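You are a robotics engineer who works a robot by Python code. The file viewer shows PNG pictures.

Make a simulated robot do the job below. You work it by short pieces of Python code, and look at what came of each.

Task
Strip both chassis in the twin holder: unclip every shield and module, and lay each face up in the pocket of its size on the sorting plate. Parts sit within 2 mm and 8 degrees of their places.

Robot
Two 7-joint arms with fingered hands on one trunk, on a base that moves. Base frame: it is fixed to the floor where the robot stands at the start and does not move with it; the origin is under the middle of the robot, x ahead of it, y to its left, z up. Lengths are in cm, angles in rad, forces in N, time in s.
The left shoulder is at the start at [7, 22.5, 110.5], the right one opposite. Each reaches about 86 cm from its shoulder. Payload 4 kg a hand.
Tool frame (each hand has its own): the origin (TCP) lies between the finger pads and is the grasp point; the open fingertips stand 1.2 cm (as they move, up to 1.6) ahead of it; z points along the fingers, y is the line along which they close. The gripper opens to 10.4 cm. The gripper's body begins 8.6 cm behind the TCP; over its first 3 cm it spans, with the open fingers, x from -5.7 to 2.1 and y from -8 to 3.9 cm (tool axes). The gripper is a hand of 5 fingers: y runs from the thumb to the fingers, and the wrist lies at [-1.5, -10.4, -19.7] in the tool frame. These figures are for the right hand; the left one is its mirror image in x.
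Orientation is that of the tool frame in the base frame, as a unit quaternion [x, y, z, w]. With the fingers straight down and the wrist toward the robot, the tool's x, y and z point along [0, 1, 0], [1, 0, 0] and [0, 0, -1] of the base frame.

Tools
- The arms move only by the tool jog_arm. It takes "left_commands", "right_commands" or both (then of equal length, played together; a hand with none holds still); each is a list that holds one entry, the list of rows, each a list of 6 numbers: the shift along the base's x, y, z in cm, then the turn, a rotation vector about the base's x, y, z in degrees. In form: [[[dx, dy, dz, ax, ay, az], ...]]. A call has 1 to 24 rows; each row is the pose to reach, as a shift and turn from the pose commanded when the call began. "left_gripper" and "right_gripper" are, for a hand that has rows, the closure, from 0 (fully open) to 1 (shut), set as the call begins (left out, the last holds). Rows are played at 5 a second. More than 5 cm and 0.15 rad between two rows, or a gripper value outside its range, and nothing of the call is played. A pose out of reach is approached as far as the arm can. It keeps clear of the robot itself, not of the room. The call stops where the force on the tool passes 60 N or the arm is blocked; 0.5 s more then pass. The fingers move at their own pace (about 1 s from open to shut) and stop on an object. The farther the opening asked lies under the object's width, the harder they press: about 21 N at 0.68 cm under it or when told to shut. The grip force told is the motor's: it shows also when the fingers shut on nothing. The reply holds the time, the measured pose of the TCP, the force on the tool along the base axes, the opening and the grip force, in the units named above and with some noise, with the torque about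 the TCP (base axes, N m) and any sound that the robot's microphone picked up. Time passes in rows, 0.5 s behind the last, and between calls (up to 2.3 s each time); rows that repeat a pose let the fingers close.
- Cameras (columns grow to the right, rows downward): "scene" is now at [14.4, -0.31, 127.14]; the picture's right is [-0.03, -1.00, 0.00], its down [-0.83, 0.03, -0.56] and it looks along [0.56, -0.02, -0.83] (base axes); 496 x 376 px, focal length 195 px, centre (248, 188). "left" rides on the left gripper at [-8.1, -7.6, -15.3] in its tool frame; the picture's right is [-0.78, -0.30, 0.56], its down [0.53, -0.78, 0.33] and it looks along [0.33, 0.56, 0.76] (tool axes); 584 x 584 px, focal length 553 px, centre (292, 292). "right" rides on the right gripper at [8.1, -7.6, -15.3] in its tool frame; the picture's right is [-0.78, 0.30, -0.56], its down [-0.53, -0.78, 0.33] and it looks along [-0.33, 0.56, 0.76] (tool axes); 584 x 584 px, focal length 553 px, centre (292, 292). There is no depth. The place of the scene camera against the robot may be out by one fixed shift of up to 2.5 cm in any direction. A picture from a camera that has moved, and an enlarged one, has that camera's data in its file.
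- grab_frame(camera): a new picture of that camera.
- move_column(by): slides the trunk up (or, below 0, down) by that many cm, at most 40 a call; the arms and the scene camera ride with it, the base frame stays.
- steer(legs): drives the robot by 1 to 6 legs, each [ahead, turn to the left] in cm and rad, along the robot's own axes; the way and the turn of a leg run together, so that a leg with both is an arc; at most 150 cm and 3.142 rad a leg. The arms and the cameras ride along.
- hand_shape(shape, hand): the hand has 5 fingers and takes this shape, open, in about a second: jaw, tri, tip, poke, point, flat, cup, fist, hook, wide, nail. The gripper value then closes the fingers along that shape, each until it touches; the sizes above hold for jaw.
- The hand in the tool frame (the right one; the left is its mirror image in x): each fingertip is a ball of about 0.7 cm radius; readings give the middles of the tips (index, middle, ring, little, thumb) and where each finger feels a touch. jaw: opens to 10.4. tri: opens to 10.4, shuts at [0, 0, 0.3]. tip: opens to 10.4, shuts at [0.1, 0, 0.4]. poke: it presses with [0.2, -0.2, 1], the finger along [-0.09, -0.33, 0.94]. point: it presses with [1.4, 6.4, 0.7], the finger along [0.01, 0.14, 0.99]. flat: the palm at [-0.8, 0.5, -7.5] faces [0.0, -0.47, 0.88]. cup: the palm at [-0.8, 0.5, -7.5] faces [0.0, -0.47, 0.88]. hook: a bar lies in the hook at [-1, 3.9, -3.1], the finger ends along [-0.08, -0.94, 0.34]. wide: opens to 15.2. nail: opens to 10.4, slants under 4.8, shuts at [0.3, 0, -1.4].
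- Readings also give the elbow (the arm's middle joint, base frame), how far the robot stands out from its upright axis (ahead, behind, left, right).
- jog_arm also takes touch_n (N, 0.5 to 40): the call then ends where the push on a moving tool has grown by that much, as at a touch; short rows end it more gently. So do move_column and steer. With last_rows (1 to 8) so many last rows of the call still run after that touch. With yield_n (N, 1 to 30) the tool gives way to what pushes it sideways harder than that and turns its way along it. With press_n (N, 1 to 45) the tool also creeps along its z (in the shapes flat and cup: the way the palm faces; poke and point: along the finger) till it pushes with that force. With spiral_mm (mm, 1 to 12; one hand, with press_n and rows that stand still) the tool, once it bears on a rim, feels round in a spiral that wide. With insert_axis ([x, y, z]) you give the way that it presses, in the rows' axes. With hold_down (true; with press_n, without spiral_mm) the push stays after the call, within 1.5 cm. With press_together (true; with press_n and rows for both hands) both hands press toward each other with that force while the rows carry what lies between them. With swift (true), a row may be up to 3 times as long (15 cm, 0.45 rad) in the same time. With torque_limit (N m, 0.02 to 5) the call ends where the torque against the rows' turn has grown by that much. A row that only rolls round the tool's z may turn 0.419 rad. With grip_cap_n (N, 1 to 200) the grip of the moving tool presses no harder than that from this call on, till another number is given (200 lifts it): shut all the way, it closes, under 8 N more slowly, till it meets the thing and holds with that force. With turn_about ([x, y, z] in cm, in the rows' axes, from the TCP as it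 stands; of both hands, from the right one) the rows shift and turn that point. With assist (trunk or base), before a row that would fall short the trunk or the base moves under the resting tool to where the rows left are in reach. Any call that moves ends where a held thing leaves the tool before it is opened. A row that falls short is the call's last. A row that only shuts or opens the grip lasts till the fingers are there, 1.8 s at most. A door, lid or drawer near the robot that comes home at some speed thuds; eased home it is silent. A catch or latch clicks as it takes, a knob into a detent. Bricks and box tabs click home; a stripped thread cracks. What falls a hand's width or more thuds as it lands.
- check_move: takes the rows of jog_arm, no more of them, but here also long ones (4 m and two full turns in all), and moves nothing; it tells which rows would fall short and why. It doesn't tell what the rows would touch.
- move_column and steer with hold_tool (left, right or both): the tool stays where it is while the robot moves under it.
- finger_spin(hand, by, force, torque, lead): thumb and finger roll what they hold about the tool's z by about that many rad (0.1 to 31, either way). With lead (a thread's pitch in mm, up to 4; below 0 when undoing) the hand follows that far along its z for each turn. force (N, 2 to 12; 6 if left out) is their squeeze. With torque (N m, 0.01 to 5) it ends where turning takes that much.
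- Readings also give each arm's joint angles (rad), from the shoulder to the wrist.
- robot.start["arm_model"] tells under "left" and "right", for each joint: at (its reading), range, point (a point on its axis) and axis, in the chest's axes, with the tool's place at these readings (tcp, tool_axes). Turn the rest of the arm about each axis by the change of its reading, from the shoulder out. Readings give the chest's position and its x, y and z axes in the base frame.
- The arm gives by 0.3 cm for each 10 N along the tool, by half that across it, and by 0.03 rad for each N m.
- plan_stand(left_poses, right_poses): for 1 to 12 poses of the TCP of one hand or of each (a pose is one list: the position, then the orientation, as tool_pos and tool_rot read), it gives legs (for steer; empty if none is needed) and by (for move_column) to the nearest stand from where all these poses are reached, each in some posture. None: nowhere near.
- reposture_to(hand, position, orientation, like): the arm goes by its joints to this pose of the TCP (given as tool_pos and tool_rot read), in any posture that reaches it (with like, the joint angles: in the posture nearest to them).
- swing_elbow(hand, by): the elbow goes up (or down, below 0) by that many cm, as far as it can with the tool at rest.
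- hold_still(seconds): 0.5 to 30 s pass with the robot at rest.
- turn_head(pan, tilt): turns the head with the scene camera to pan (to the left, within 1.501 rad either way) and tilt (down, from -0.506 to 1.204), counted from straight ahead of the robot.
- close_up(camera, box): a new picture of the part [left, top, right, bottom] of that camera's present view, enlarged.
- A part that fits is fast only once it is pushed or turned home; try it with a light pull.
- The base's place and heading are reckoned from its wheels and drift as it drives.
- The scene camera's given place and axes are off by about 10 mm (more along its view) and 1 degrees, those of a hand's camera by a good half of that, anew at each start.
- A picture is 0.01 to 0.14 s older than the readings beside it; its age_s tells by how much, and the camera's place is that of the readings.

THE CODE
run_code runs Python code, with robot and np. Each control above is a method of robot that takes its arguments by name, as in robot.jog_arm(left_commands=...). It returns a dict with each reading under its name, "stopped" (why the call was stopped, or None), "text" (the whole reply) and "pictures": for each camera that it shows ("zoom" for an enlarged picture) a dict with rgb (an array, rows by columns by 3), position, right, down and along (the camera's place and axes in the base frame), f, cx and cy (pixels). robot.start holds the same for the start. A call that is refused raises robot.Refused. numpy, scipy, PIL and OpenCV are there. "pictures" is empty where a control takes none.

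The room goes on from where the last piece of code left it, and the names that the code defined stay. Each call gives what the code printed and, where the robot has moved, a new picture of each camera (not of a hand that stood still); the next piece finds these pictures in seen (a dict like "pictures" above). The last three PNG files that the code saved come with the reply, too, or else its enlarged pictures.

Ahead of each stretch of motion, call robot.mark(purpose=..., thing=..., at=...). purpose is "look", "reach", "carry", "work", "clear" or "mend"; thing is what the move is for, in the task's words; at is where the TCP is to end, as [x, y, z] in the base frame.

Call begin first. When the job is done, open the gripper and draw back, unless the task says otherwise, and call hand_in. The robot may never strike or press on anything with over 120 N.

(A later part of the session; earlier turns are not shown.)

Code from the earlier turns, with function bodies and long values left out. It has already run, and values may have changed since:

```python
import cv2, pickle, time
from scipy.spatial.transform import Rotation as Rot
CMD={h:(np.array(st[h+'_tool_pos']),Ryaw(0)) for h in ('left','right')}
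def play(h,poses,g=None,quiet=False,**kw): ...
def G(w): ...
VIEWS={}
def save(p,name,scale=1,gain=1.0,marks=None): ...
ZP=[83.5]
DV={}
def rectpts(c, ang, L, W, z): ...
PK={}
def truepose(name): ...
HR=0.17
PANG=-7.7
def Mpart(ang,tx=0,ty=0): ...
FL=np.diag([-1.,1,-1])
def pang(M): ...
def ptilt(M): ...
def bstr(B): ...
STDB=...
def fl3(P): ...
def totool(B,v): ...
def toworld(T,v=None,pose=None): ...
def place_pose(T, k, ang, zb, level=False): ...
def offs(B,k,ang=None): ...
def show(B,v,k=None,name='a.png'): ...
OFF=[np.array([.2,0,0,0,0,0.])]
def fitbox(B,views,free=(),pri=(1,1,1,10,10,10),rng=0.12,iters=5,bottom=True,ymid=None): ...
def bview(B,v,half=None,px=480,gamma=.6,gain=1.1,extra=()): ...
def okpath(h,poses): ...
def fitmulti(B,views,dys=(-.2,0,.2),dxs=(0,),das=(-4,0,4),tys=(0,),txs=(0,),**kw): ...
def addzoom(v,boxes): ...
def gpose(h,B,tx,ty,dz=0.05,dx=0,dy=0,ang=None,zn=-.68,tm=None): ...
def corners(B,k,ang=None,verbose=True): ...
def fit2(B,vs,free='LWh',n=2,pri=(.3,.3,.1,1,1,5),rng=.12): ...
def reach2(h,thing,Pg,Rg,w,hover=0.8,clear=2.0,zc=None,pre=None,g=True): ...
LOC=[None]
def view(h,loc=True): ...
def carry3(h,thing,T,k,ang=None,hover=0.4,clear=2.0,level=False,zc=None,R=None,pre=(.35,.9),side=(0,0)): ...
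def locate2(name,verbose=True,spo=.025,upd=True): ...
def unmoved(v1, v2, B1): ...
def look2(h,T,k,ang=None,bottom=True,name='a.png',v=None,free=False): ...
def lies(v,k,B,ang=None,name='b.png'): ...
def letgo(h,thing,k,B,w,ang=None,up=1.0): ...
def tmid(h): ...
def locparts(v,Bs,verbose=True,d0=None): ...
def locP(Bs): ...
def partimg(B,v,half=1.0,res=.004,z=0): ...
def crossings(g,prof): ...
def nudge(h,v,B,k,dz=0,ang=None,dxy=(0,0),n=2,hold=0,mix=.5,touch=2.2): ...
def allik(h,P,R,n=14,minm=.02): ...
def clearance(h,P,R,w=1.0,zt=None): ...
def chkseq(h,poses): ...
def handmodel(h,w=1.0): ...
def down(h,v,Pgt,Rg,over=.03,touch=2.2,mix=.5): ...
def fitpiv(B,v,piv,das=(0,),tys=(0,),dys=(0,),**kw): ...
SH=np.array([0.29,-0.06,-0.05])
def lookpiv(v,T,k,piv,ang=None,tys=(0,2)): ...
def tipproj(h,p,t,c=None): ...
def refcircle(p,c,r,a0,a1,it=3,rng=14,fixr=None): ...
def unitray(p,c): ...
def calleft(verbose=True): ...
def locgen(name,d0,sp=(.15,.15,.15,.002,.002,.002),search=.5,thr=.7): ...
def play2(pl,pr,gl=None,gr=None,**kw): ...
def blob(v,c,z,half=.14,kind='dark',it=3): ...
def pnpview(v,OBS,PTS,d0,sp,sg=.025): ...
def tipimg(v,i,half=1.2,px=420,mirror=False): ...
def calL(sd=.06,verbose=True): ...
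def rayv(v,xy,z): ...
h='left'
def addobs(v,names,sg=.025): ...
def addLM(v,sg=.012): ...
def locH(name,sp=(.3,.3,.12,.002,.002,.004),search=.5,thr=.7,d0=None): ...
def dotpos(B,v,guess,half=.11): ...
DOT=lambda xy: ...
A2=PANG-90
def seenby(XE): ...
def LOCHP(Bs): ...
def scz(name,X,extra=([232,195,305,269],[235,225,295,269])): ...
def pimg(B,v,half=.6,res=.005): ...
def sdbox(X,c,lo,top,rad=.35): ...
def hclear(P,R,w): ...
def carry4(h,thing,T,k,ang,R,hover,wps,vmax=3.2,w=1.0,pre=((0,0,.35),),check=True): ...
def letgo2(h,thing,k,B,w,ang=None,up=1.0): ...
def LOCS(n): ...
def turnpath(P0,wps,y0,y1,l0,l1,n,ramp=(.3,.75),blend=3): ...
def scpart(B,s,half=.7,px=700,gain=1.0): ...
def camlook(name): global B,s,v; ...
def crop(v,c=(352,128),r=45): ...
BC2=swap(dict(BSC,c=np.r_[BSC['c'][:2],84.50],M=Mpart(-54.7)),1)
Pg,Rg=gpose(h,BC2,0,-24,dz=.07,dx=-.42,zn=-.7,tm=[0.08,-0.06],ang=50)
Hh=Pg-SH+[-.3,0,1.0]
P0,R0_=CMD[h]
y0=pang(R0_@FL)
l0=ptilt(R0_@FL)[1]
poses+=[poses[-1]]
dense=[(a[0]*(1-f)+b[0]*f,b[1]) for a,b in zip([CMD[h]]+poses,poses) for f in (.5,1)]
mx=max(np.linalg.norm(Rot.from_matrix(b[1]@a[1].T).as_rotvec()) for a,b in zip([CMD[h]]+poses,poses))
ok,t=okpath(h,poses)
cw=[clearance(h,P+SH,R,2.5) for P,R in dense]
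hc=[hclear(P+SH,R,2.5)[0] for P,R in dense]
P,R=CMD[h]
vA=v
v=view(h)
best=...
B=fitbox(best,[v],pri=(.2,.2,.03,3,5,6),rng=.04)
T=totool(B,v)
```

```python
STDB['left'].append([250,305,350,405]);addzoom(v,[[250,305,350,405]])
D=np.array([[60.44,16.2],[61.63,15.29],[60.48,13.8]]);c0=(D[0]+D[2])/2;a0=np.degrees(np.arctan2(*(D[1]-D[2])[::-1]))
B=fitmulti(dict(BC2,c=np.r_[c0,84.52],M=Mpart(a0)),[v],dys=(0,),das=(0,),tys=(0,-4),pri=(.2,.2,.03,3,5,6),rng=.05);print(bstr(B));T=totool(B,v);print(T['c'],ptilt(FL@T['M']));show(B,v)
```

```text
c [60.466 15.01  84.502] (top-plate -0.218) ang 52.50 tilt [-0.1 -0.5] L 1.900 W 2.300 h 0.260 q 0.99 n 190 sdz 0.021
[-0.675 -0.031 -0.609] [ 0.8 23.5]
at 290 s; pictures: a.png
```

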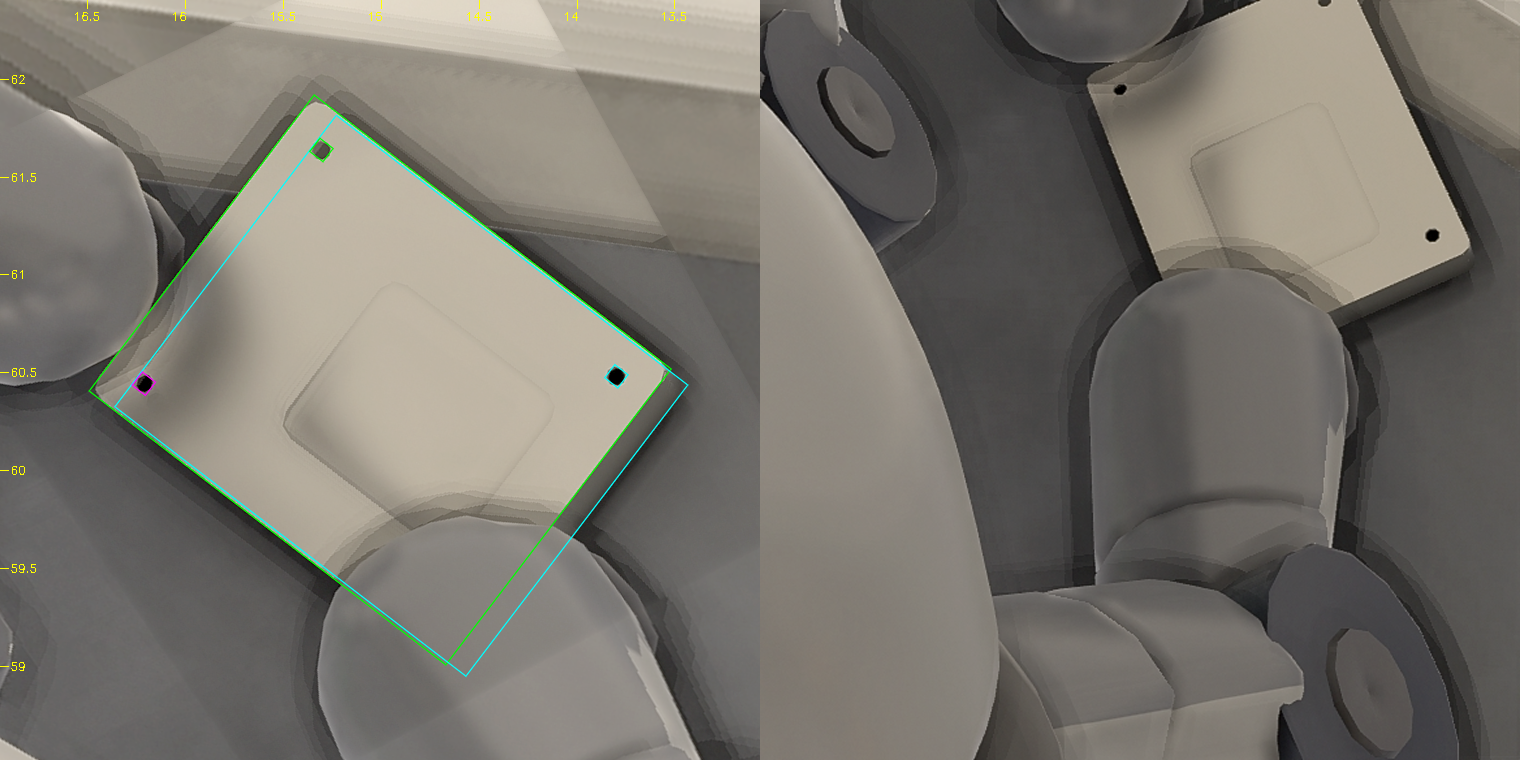

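```python
SHp=np.array([.22,-.17,.06])
Pt,Rt=place_pose(dict(T,Rlean=Mpart(A2,0,-14)@FL),'shieldC',A2,ZP[0]+HR+.55);Pt=Pt-SHp
robot.mark(purpose='carry',thing='last shield',at=fl3(Pt-[0,0,.5]))
P0,R0_=CMD[h];r=play(h,[(P0+[-.05,0,.35],R0_),(P0+[-.35,0,1.0],R0_)])
LOC[0]=lambda n:DV.__setitem__(n,OFF[0].copy())
v=view(h);B=fitpiv(toworld(T,v),v,np.array([-.77,0,-.24]),das=(-2,0,2),tys=(4,0,-4,-8),pri=(.1,.1,.03,3,6,4),rng=.05);print(bstr(B));T2=totool(B,v);print(T2['c'],ptilt(FL@T2['M']));show(B,v)
```

```text
t 290.6 stop None P [59.34 15.51 84.77] cmd-err [-0.218 -0.064  0.174] rot-err [ 0.06  0.02 -0.16] F [0.7, -1.2, 0.2] w 1.77 gf 5.0 tips [-0.31, 1.59, -1.42] [-0.1, -1.87, -1.48] q [0.712, 0.55, -1.065, 1.74, 0.138, -1.478, 1.986]
   | left_touch: [[0.18, 1.03, -0.77], -, -, -, [0.06, -1.22, -0.62]]
   | left joints allow a turn about the tool's z of: [6.283, -1.571]
c [60.019 14.967 85.654] (top-plate 0.934) ang 53.42 tilt [1.3 0.1] L 1.900 W 2.300 h 0.260 q 1.00 n 196 sdz 0.022
[-0.672 -0.045 -0.675] [ 2.5 24. ]
at 291 s; pictures: scene, left, a.png
```

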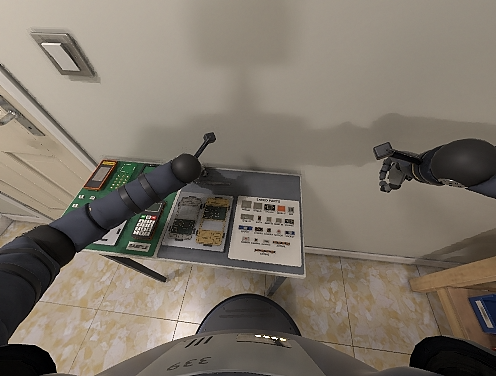

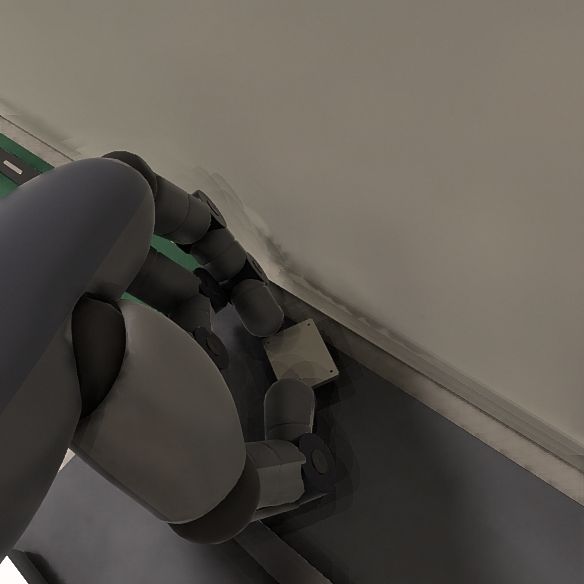

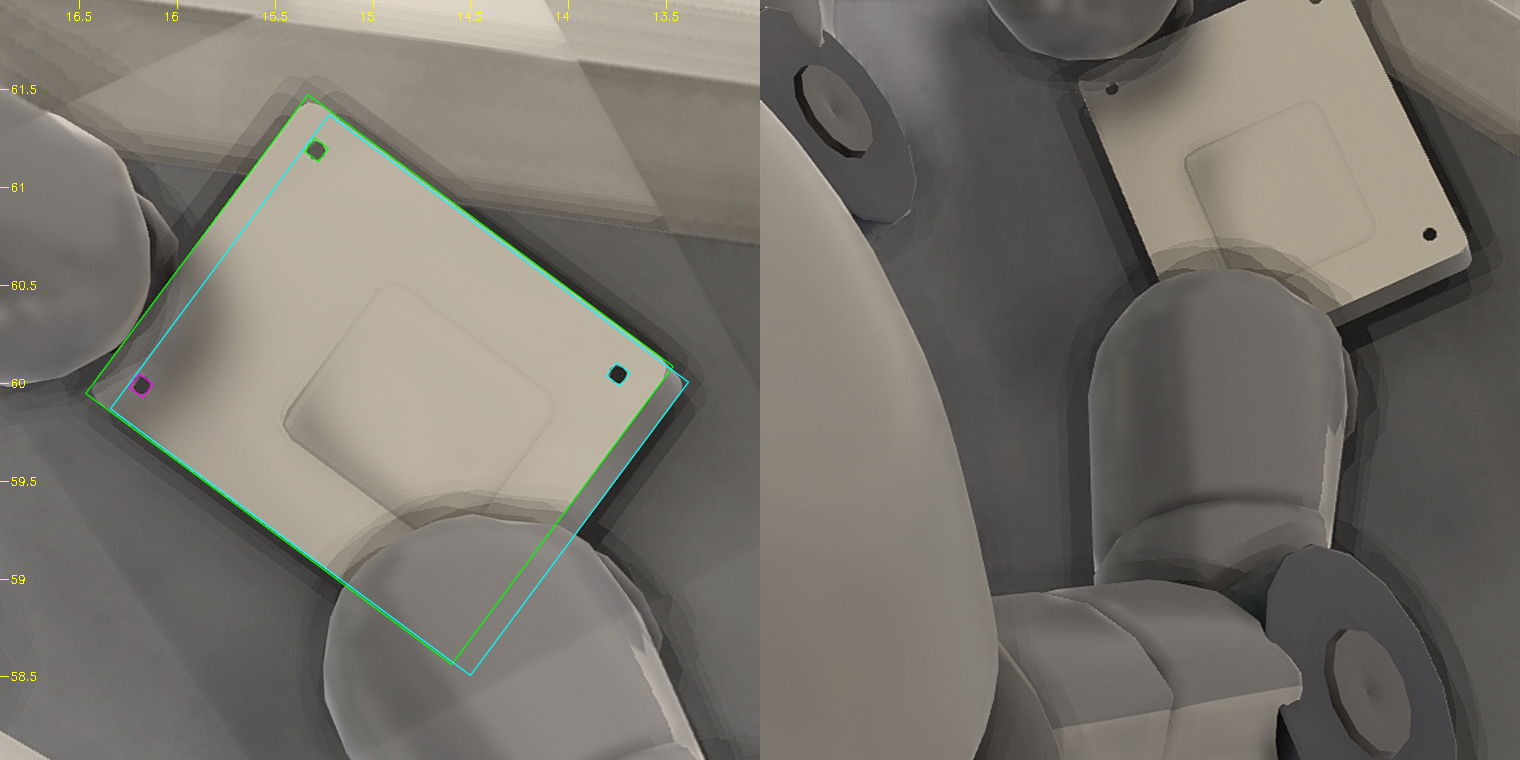

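```python
T=T2;Pt,Rt=place_pose(dict(T,Rlean=Mpart(A2,0,-14)@FL),'shieldC',A2,ZP[0]+HR+.55);Pt=Pt-SHp;y1=pang(Rt@FL);print(y1)
P0,R0_=CMD[h]
poses=turnpath(P0,[np.r_[P0[:2]+[-3,-1.5],ZP[0]+2.2],np.r_[Pt[:2]+[1.0,1.5],ZP[0]+2.1],Pt],50,y1,-24,-14,22,ramp=(.2,.5,.8));poses+=[poses[-1]]
dense=[(a[0]*(1-f)+b[0]*f,b[1]) for a,b in zip([CMD[h]]+poses,poses) for f in (.5,1)]
mx=max(np.linalg.norm(Rot.from_matrix(b[1]@a[1].T).as_rotvec()) for a,b in zip([CMD[h]]+poses,poses))
ok,t=okpath(h,poses);cw=[clearance(h,P+SH,R,1.8) for P,R in dense];hc=[hclear(P+SH,R,1.8)[0] for P,R in dense]
print(len(poses),mx,ok,t,'\nwall',[float(c[0]) for c in cw],'\nholder',min(hc))
if ok and mx<.15 and min(c[0] for c in cw)>.8 and min(hc)>.8:
    r=play(h,poses);SH[:]=SHp
    LOC[0]=lambda n:locate2(n,upd=False)
    v=view(h);B=fitpiv(toworld(T,v),v,np.array([-.77,0,-.24]),das=(-2,0,2),tys=(4,0,-4,-8),pri=(.1,.1,.03,3,6,4),rng=.05);print(bstr(B));T2=totool(B,v);print(T2['c'],ptilt(FL@T2['M']));offs(B,'shieldC',A2);corners(B,'shieldC',A2);show(B,v,'shieldC')
```

```text
-101.18544514538753
23 0.1391810729630648 True every row is in reach 
wall [1.08, 1.38, 1.58, 2.1, 2.09, 2.58, 2.35, 2.71, 2.44, 2.71, 2.49, 2.75, 2.59, 2.85, 2.78, 3.04, 3.06, 3.32, 3.43, 3.69, 3.89, 4.15, 4.2, 4.47, 4.05, 4.31, 3.98, 4.24, 4.04, 4.3, 4.24, 4.5, 4.57, 4.83, 5.06, 5.32, 4.28, 4.56, 3.66, 3.85, 3.32, 3.42, 3.21, 3.25, 3.25, 3.25] 
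holder 2.05
t 295.4 stop None P [ 43.6  -11.77  84.74] cmd-err [-0.15   0.049 -0.078] rot-err [ 0.14  0.18 -0.04] F [-0.1, -0.7, 0.3] w 1.78 gf 4.9 tips [-0.31, 1.59, -1.42] [-0.1, -1.87, -1.48] q [1.089, 0.103, -1.436, 1.222, 1.709, -1.133, -0.744]
   | left_touch: [[0.19, 1.12, -0.82], -, -, -, [0.09, -1.17, -0.82]]
   | left joints allow a turn about the tool's z of: [0.873, -2.618]
v171 n 18 0 med 0.0010 P [ 43.873 -11.918  84.848] yaw -101.17 vs cmd [ 0.123 -0.099  0.03 ] [0.15 0.17 0.01] dv [ 0.394 -0.12   0.011] po [ 0.265 -0.077]
c [ 43.405 -11.794  85.595] (top-plate 0.875) ang -98.04 tilt [ 1.9 12.3] L 1.900 W 2.300 h 0.260 q 0.92 n 197 sdz 0.022
[-0.651 -0.032 -0.606] [ 2.7 26.5]
   off pocket [-0.085  0.053] turn -0.34 bottom over rim 0.451
   corners (-1+1) 0.160 0.083 z0.691 | (-1-1) 0.146 -0.002 z0.616 | (+1+1) -0.036 0.081 z0.285 | (+1-1) -0.022 0.000 z0.210 worst -0.036
at 295 s; pictures: scene, left, a.png
```

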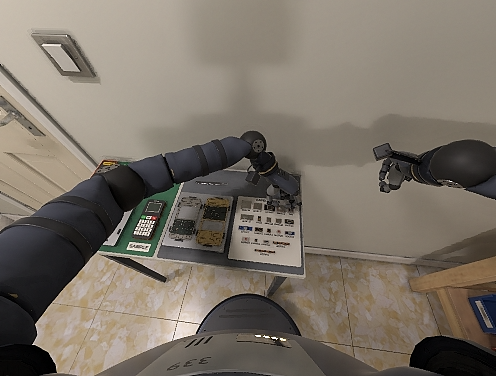

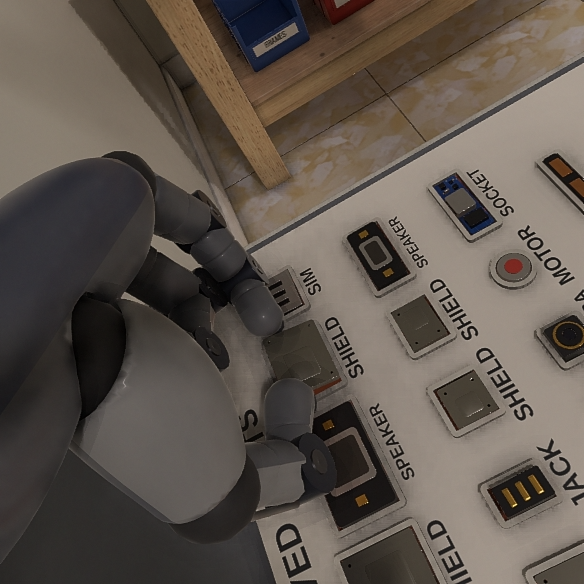

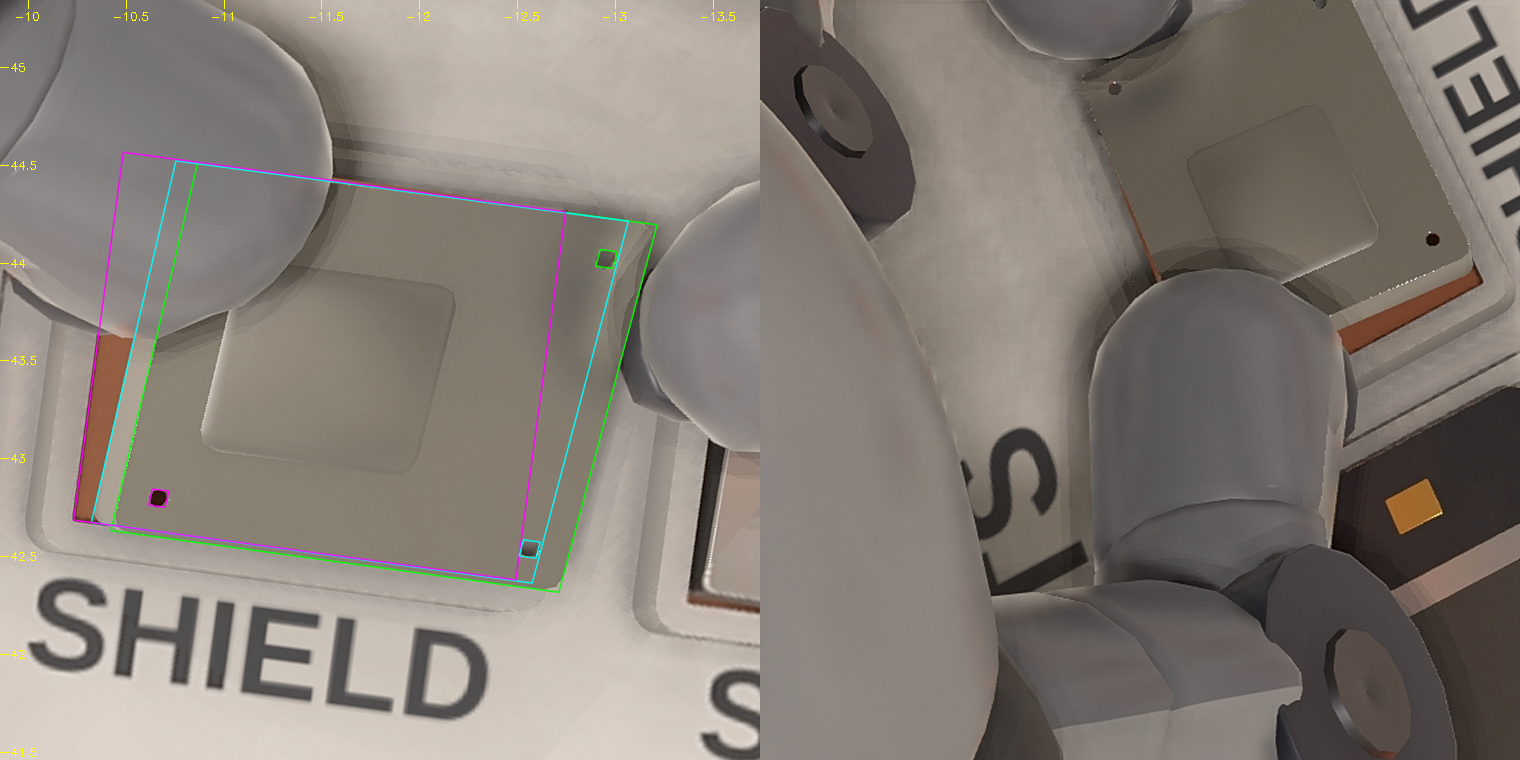

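```python
s=scz('sc14',B['c'],extra=([232,195,305,269],[235,225,295,269],[255,200,305,240]))
B2=fitbox(B,[v,s],pri=(.1,.1,.1,3,6,4),rng=.05);print(bstr(B2));B2=fitbox(B2,[v,s],pri=(.1,.1,.1,3,6,4),rng=.035);print(bstr(B2));T2=totool(B2,v);print(T2['c'],ptilt(FL@T2['M']));offs(B2,'shieldC',A2);corners(B2,'shieldC',A2)
save(np.hstack([bview(B2,s,half=2,px=700),cv2.resize(VIEWS[s]['ps'][0]['rgb'],(924,700),interpolation=cv2.INTER_CUBIC)]),'a.png')
```

```text
sc14 42 9 med 0.003 [ 0.187 -0.096 -0.044] [ 0.011 -0.096 -0.004]
c [ 43.408 -11.815  85.555] (top-plate 0.835) ang -98.03 tilt [ 2.2 12.4] L 1.900 W 2.300 h 0.260 q 0.96 n 290 sdz 0.011
c [ 43.408 -11.816  85.553] (top-plate 0.833) ang -98.04 tilt [ 2.2 12.3] L 1.900 W 2.300 h 0.260 q 0.96 n 289 sdz 0.011
[-0.634 -0.012 -0.567] [ 3.  26.5]
   off pocket [-0.082  0.03 ] turn -0.34 bottom over rim 0.410
   corners (-1+1) 0.154 0.062 z0.657 | (-1-1) 0.140 0.019 z0.568 | (+1+1) -0.030 0.058 z0.251 | (+1-1) -0.016 0.024 z0.162 worst -0.030
at 295 s; pictures: a.png
```

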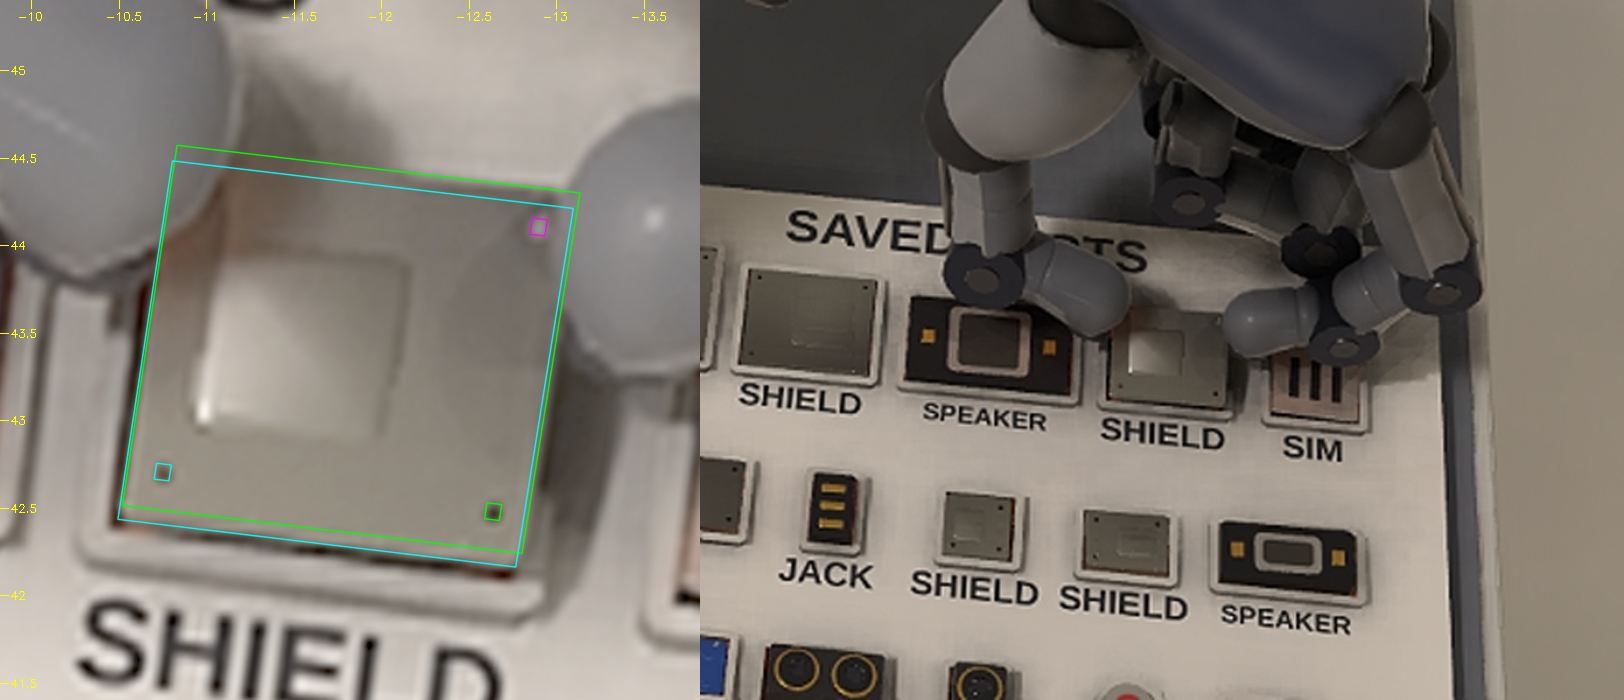

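```python
B=B2;T=T2
def edgepose(T,k,ang,ty,gap,z,dy=0):
    Mp=Mpart(ang);M=Mpart(ang,0,ty);E=np.r_[PK[k][0],ZP[0]+HR+z]+Mp[:,0]*(T['L']/2+.04-gap)+Mp[:,1]*dy
    c=E-M@np.array([T['L']/2,0,-T['h']]);R=M@T['M'].T;return c-R@T['c'],R
Pv,Rv=truepose(v);Pc,Rc=CMD[h];dR=Rv@Rc.T;e=.35*(Pv-Pc)+.65*np.array([.19,-.15,.07])
def cmdof(P,R):return P-e,dR.T@R
rows=[cmdof(*edgepose(T,'shieldC',A2,11,g_,z)) for g_,z in ((.08,.17),(.11,.09),(.11,0),(.10,-.08),(.10,-.08))]
print([(P-Pc).round(2) for P,R in rows],np.degrees(Rot.from_matrix(rows[0][1]@Rc.T).as_rotvec()))
r=play(h,rows,touch_n=2.2)
v=view(h);B,T2,w=lookpiv(v,T,'shieldC',np.array([-.77,0,-.24]),A2,tys=(-3,0))
```

```text
[array([ 0.05,  0.02, -0.09]), array([ 0.08,  0.02, -0.17]), array([ 0.08,  0.02, -0.26]), array([ 0.07,  0.02, -0.34]), array([ 0.07,  0.02, -0.34])] [2.385 1.015 0.319]
t 296.6 stop None P [ 43.69 -11.86  84.5 ] cmd-err [-0.132 -0.059  0.027] rot-err [-0.01 -0.02  0.18] F [0.4, 0.5, -0.1] w 1.72 gf 5.5 tips [-0.31, 1.74, -1.26] [-0.29, -1.68, -1.57] q [1.1, 0.079, -1.447, 1.187, 1.705, -1.157, -0.719]
   | left_touch: [[0.1, 1.17, -0.7], -, -, -, [0.09, -1.09, -0.82]]
   | left joints allow a turn about the tool's z of: [0.698, -2.443]
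v172 n 18 0 med 0.0011 P [ 43.936 -11.953  84.564] yaw -100.68 vs cmd [ 0.114 -0.152  0.091] [0.06 0.02 0.21] dv [ 0.317 -0.16   0.031] po [ 0.265 -0.077]
c [ 43.458 -11.861  85.328] (top-plate 0.608) ang -97.93 tilt [-0.1  7.1] L 1.900 W 2.300 h 0.260 q 0.69 n 147 sdz 0.017
[-0.673 -0.031 -0.606]
   off pocket [-0.053 -0.001] turn -0.23 bottom over rim 0.180
   corners (-1+1) 0.104 0.028 z0.295 | (-1-1) 0.095 0.052 z0.300 | (+1+1) -0.010 0.036 z0.060 | (+1-1) -0.000 0.044 z0.065 worst -0.010
at 297 s; pictures: scene, a.png
```

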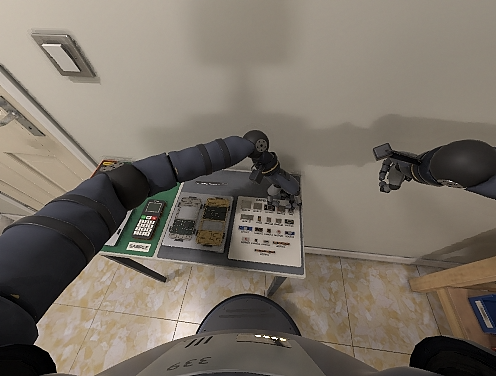

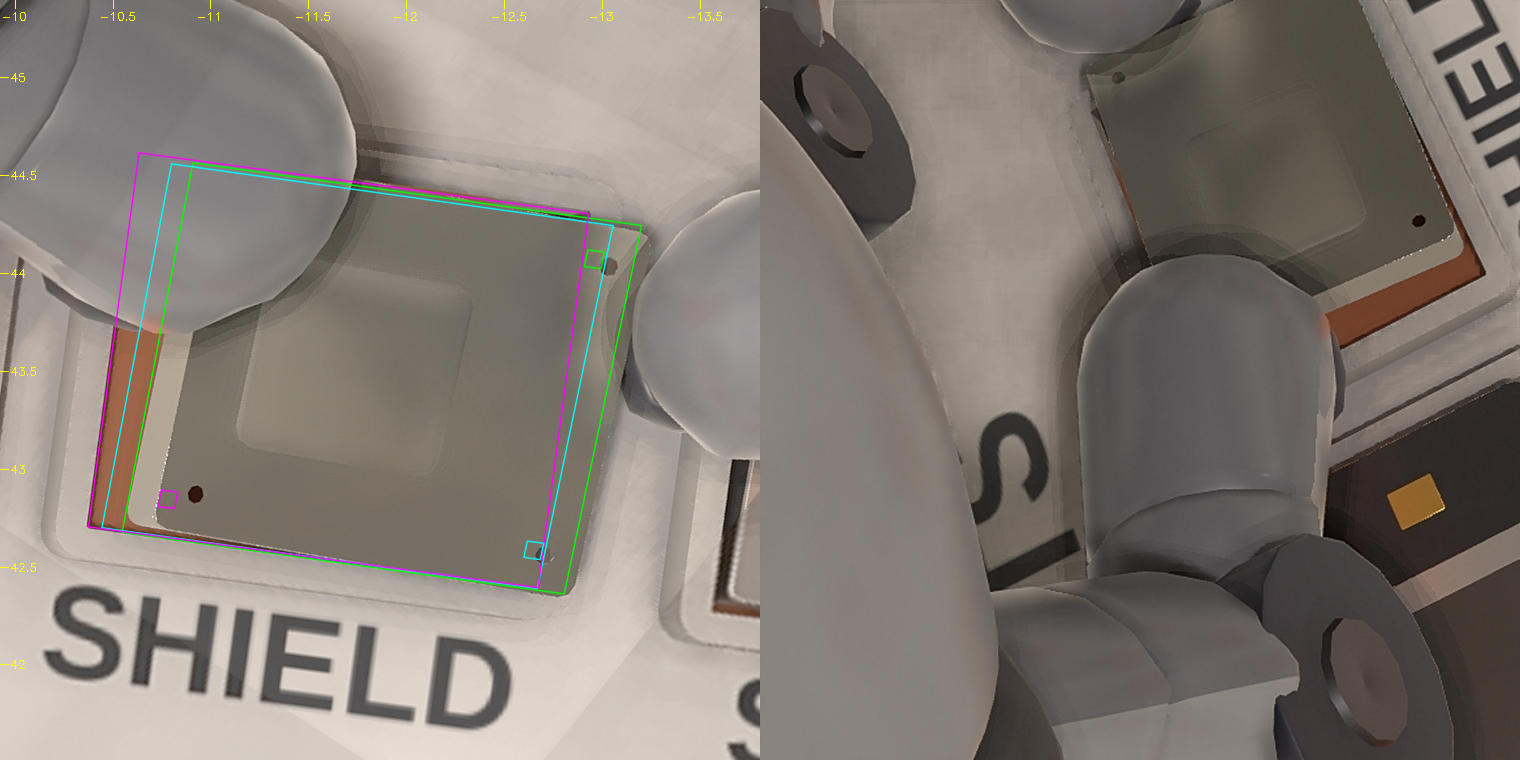

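```python
s=scz('sc15',B['c'],extra=([232,195,305,269],[235,225,295,269],[255,200,305,240]))
best=None
for dy in (.06,.12):
  for tx in (0,-3,-6):
    for ty in (4,8):
        S=dict(B,c=B['c']+dy*B['M'][:,1],M=Mpart(-98,tx,ty))
        try:f=fitbox(S,[v,s],pri=(.1,.1,.1,4,6,4),rng=.06)
        except Exception:continue
        if best is None or f['q']*f['n']>best['q']*best['n']:best=f
B=fitbox(best,[v,s],pri=(.1,.1,.1,3,6,4),rng=.035);print(bstr(B));T2=totool(B,v);print(T2['c'],ptilt(FL@T2['M']));offs(B,'shieldC',A2);corners(B,'shieldC',A2)
save(np.hstack([bview(B,v,half=2,px=600),bview(B,s,half=2,px=600),cv2.resize(VIEWS[s]['ps'][0]['rgb'],(792,600),interpolation=cv2.INTER_CUBIC)[:,100:700]]),'a.png')
print([l for l in r['text'].split('\n') if 'touch' in l or 'force' in l or 'sound' in l])
```

```text
sc15 42 8 med 0.004 [ 0.189 -0.091 -0.052] [ 0.015 -0.099 -0.002]
c [ 43.455 -11.965  85.351] (top-plate 0.631) ang -99.33 tilt [-5.2  5.5] L 1.900 W 2.300 h 0.260 q 0.95 n 344 sdz 0.010
[-0.664  0.071 -0.637] [-2.5 20.9]
   off pocket [-0.06  -0.083] turn -1.63 bottom over rim 0.203
   corners (-1+1) 0.126 -0.080 z0.190 | (-1-1) 0.060 0.170 z0.398 | (+1+1) -0.036 -0.009 z0.009 | (+1-1) 0.030 0.100 z0.217 worst -0.080
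['left_wrist_force: [0.4, 0.5, -0.1]', 'left_gripper_force: 5.5', 'left_touch: [[0.1, 1.17, -0.7], -, -, -, [0.09, -1.09, -0.82]]', 'right_wrist_force: [-0.7, -0.3, -0.5]', 'right_gripper_force: 0.0']
at 297 s; pictures: a.png
```

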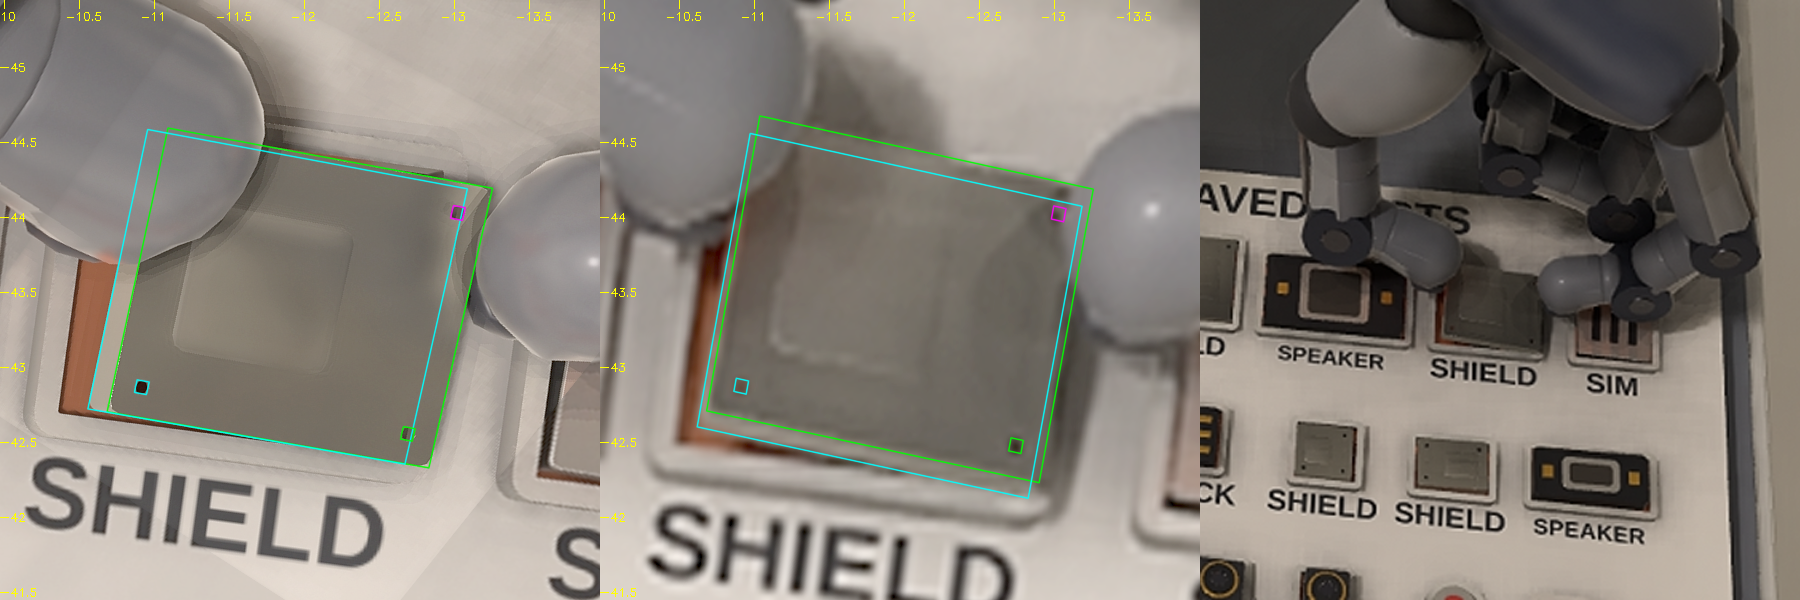

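```python
T=T2;robot.mark(purpose='mend',thing='last shield',at=fl3(CMD[h][0]+[.1,.05,0]))
Pv,Rv=truepose(v);Pc,Rc=CMD[h];dR=Rv@Rc.T;e=.5*(Pv-Pc)+.5*np.array([.14,-.14,.06])
def edgepose(T,k,ang,ty,gap,z,dy=0,tx=0):
    Mp=Mpart(ang);M=Mpart(ang,tx,ty);E=np.r_[PK[k][0],ZP[0]+HR+z]+Mp[:,0]*(T['L']/2+.04-gap)+Mp[:,1]*dy
    c=E-M@np.array([T['L']/2,0,-T['h']]);R=M@T['M'].T;return c-R@T['c'],R
Pn,Rn=cmdof(*edgepose(T,'shieldC',A2,7.5,.10,.2,dy=.02,tx=-2));print(Pn-Pc,np.degrees(Rot.from_matrix(Rn@Rc.T).as_rotvec()))
r=play(h,[(Pc+[.03,0,.12],Rc),(Pn,Rn),(Pn,Rn)])
def both(name,T,dys=(-.1,0),txs=(0,3,6),tys=(0,4)):
    global v,s,B,T2
    v=view(h);B0=toworld(T,v);s=scz(name,B0['c'],extra=([232,195,305,269],[235,225,295,269],[255,200,305,240]));best=None
    for dy in dys:
      for tx in txs:
        for ty in tys:
            S=dict(B0);X=B0['c']+B0['M']@np.array([-.77,0,-.24]);S['M']=B0['M']@Rot.from_rotvec(np.radians([tx,ty,0])).as_matrix();S['c']=X-S['M']@np.array([-.77,0,-.24])+dy*B0['M'][:,1]
            try:f=fitbox(S,[v,s],pri=(.1,.1,.1,4,6,4),rng=.06)
            except Exception:continue
            if best is None or f['q']*f['n']>best['q']*best['n']:best=f
    B=fitbox(best,[v,s],pri=(.1,.1,.1,3,6,4),rng=.035);print(bstr(B));T2=totool(B,v);print(T2['c'],ptilt(FL@T2['M']));offs(B,'shieldC',A2);corners(B,'shieldC',A2)
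    ex=[rectpts(PK['shieldC'][0],PANG,2.38,1.98,ZP[0]+HR)]
    save(np.hstack([bview(B,v,half=1.8,px=850,extra=ex),bview(B,s,half=1.8,px=850,extra=ex)]),'a.png')
both('sc16',T)
```

```text
[0.109 0.029 0.149] [-3.454 -1.499  1.639]
t 297.6 stop None P [ 43.69 -11.75  84.72] cmd-err [-0.241  0.022  0.098] rot-err [ 0.01  0.14 -0.23] F [-0.4, 0.7, -0.2] w 1.67 gf 5.2 tips [-0.31, 1.74, -1.26] [-0.14, -1.68, -1.44] q [1.075, 0.126, -1.428, 1.25, 1.689, -1.098, -0.724]
   | left_touch: [[0.07, 1.13, -0.65], -, -, -, [0.12, -1.06, -0.79]]
   | left joints allow a turn about the tool's z of: [0.873, -2.618]
v173 n 17 0 med 0.0014 P [ 44.034 -11.889  84.692] yaw -99.36 vs cmd [ 0.103 -0.117  0.07 ] [ 0.08  0.03 -0.13] dv [ 0.292 -0.101  0.068] po [ 0.265 -0.077]
sc16 42 9 med 0.004 [ 0.174 -0.045 -0.046] [-0.005 -0.104  0.013]
c [ 43.561 -11.842  85.374] (top-plate 0.654) ang -99.50 tilt [-1.4 12.2] L 1.900 W 2.300 h 0.260 q 0.98 n 291 sdz 0.011
[-0.62   0.042 -0.553] [-2.3 25.6]
   off pocket [0.073 0.019] turn -1.80 bottom over rim 0.230
   corners (-1+1) 0.028 0.035 z0.404 | (-1-1) -0.044 0.046 z0.459 | (+1+1) 0.096 0.103 z0.001 | (+1-1) 0.168 -0.021 z0.056 worst -0.044
at 298 s; pictures: scene, left, a.png
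```

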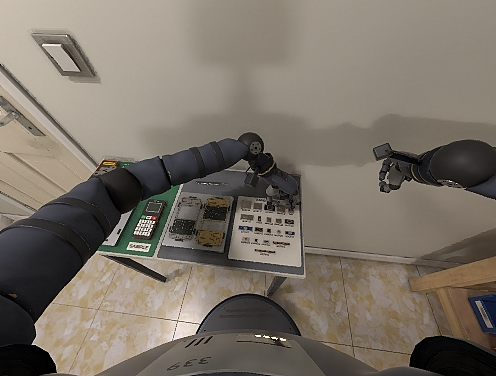

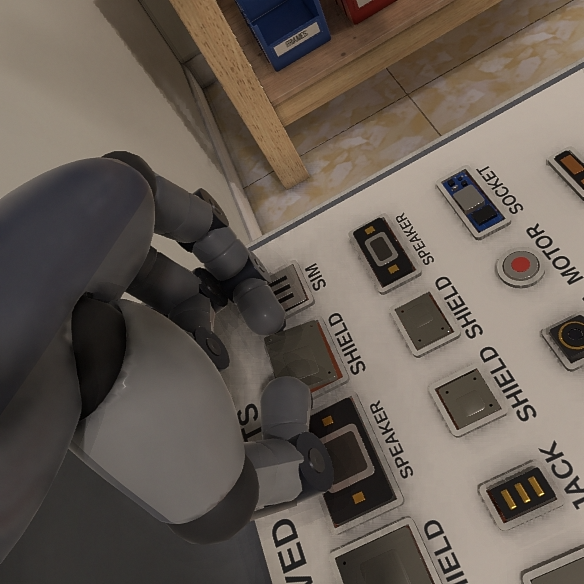

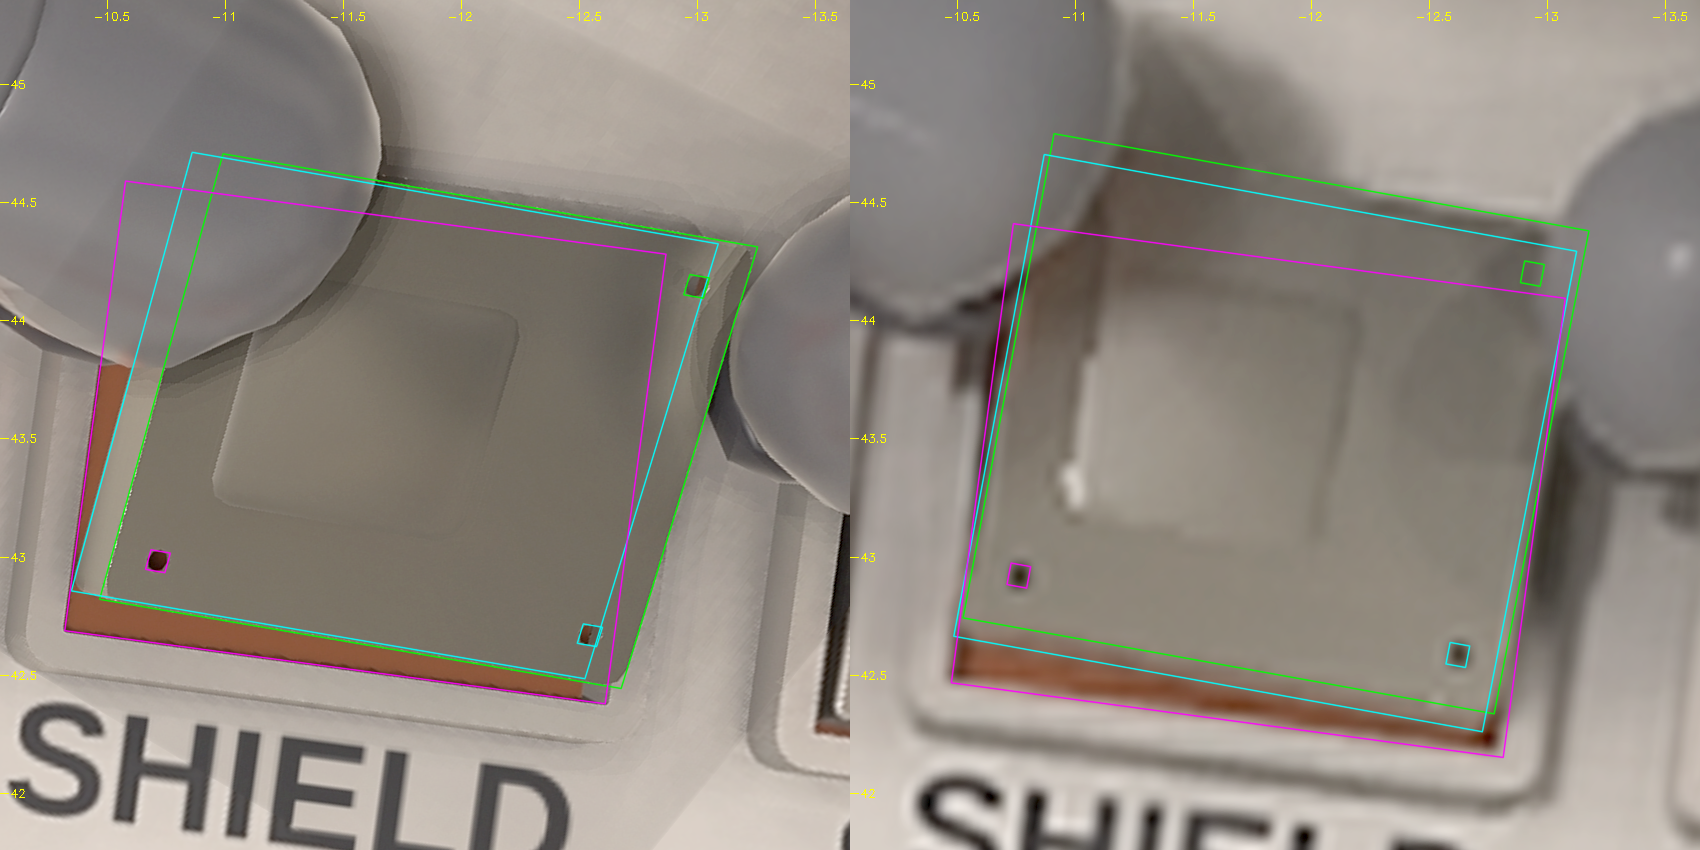

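```python
T=T2;robot.mark(purpose='carry',thing='last shield',at=fl3(CMD[h][0]-[0,0,.1]))
Pv,Rv=truepose(v);Pc,Rc=CMD[h];dR=Rv@Rc.T;e=.5*(Pv-Pc)+.5*np.array([.115,-.125,.065])
rows=[cmdof(*edgepose(T,'shieldC',A2,11.5,g_,z,dy=.005,tx=-1.2)) for g_,z in ((.11,.04),(.10,-.03),(.085,-.085),(.085,-.085))]
print([(P-Pc).round(2) for P,R in rows],np.degrees(Rot.from_matrix(rows[0][1]@Rc.T).as_rotvec()))
r=play(h,rows,touch_n=2.2);both('sc17',T,dys=(-.08,0,.08),txs=(-3,0,3),tys=(-4,0))
```

```text
[array([-0.03, -0.02, -0.  ]), array([-0.04, -0.01, -0.07]), array([-0.06, -0.01, -0.13]), array([-0.06, -0.01, -0.13])] [-0.066  0.749  1.93 ]
t 298.5 stop None P [ 43.76 -11.86  84.5 ] cmd-err [-0.113 -0.077  0.007] rot-err [-0.09 -0.12  0.05] F [0.0, 0.6, 0.3] w 1.67 gf 4.3 tips [-0.23, 1.62, -1.28] [-0.14, -1.68, -1.44] q [1.068, 0.134, -1.426, 1.262, 1.681, -1.08, -0.688]
   | left_touch: [[0.05, 1.2, -0.68], -, -, -, [0.3, -1.03, -0.89]]
   | left joints allow a turn about the tool's z of: [0.873, -2.618]
v174 n 16 0 med 0.0010 P [ 44.007 -11.88   84.567] yaw -97.31 vs cmd [ 0.134 -0.097  0.073] [ 0.1  -0.16 -0.02] dv [ 0.316 -0.099  0.057] po [ 0.265 -0.077]
sc17 42 9 med 0.004 [ 0.183 -0.079 -0.045] [ 0.007 -0.098  0.   ]
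c [ 43.543 -11.841  85.26 ] (top-plate 0.540) ang -97.72 tilt [-1.3 11.5] L 1.900 W 2.300 h 0.260 q 0.98 n 305 sdz 0.010
[-0.618  0.032 -0.561] [-2.3 25.5]
   off pocket [0.052 0.022] turn -0.02 bottom over rim 0.115
   corners (-1+1) 0.010 0.065 z0.280 | (-1-1) 0.010 0.016 z0.330 | (+1+1) 0.108 0.073 z-0.099 | (+1-1) 0.108 0.007 z-0.049 worst 0.007
at 299 s; pictures: scene, a.png
```

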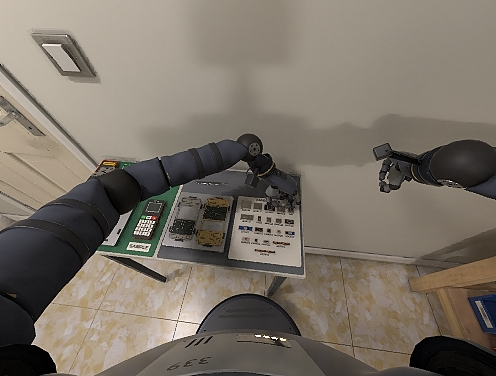

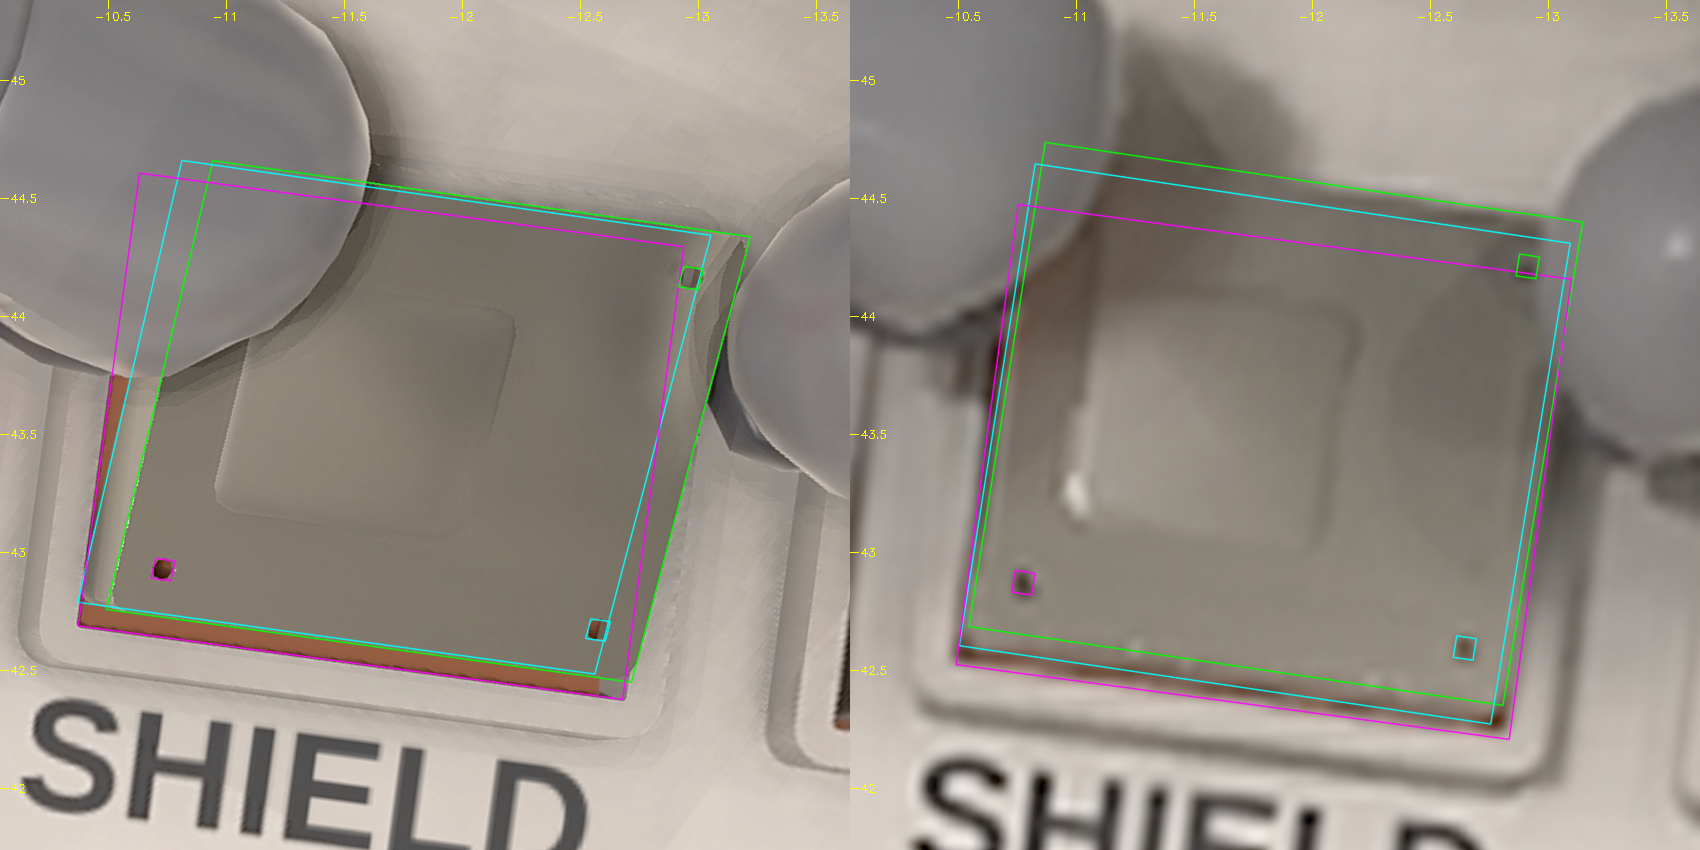

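```python
T=T2
Pv,Rv=truepose(v);Pc,Rc=CMD[h];e=.5*(Pv-Pc-np.array([.12,-.115,.065]));Mp=Mpart(A2)
d=Mp[:,0]*.085+Mp[:,1]*.02+e
rows=[(Pc+d*f+[0,0,z],Rc) for f,z in ((.3,-.05),(.8,-.09),(1,-.115),(1,-.115))];print(d)
r=play(h,rows,touch_n=2.2);both('sc18',T,dys=(-.06,0,.06),txs=(-3,0,3),tys=(-4,0))
```

```text
[-0.08   0.001  0.004]
t 299.6 stop stopped in row 3 (left hand): the force on the tool changed by as much as was asked; the commanded pose now lies on the row's line, as far along as the tool got P [ 43.77 -11.9   84.45] cmd-err [-0.023 -0.117  0.068] rot-err [ 0.23 -0.26 -0.11] F [-0.3, 1.3, 0.9] w 1.72 gf 5.7 tips [-0.23, 1.62, -1.28] [-0.29, -1.68, -1.57] q [1.068, 0.133, -1.426, 1.26, 1.679, -1.082, -0.689]
   | left_touch: [[-0.01, 1.14, -0.71], -, -, -, [0.08, -1.33, -0.76]]
   | left joints allow a turn about the tool's z of: [0.873, -2.618]
   | stopped in row 3 (left hand): the force on the tool changed by as much as was asked; the commanded pose now lies on the row's line, as far along as the tool got
v175 n 16 0 med 0.0010 P [ 44.014 -11.918  84.522] yaw -97.35 vs cmd [ 0.221 -0.135  0.14 ] [ 0.14 -0.17 -0.06] dv [ 0.316 -0.096  0.058] po [ 0.265 -0.077]
sc18 42 9 med 0.003 [ 0.189 -0.088 -0.043] [ 0.011 -0.098  0.001]
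c [ 43.493 -11.841  85.231] (top-plate 0.510) ang -94.98 tilt [ 0.9 11.2] L 1.900 W 2.300 h 0.260 q 0.97 n 308 sdz 0.010
[-0.682  0.003 -0.56 ] [ 0.5 25.2]
   off pocket [-0.     0.015] turn 2.72 bottom over rim 0.086
   corners (-1+1) 0.007 0.103 z0.289 | (-1-1) 0.116 -0.020 z0.253 | (+1+1) 0.112 0.009 z-0.082 | (+1-1) 0.003 0.074 z-0.118 worst -0.020
at 300 s; pictures: scene, a.png
```

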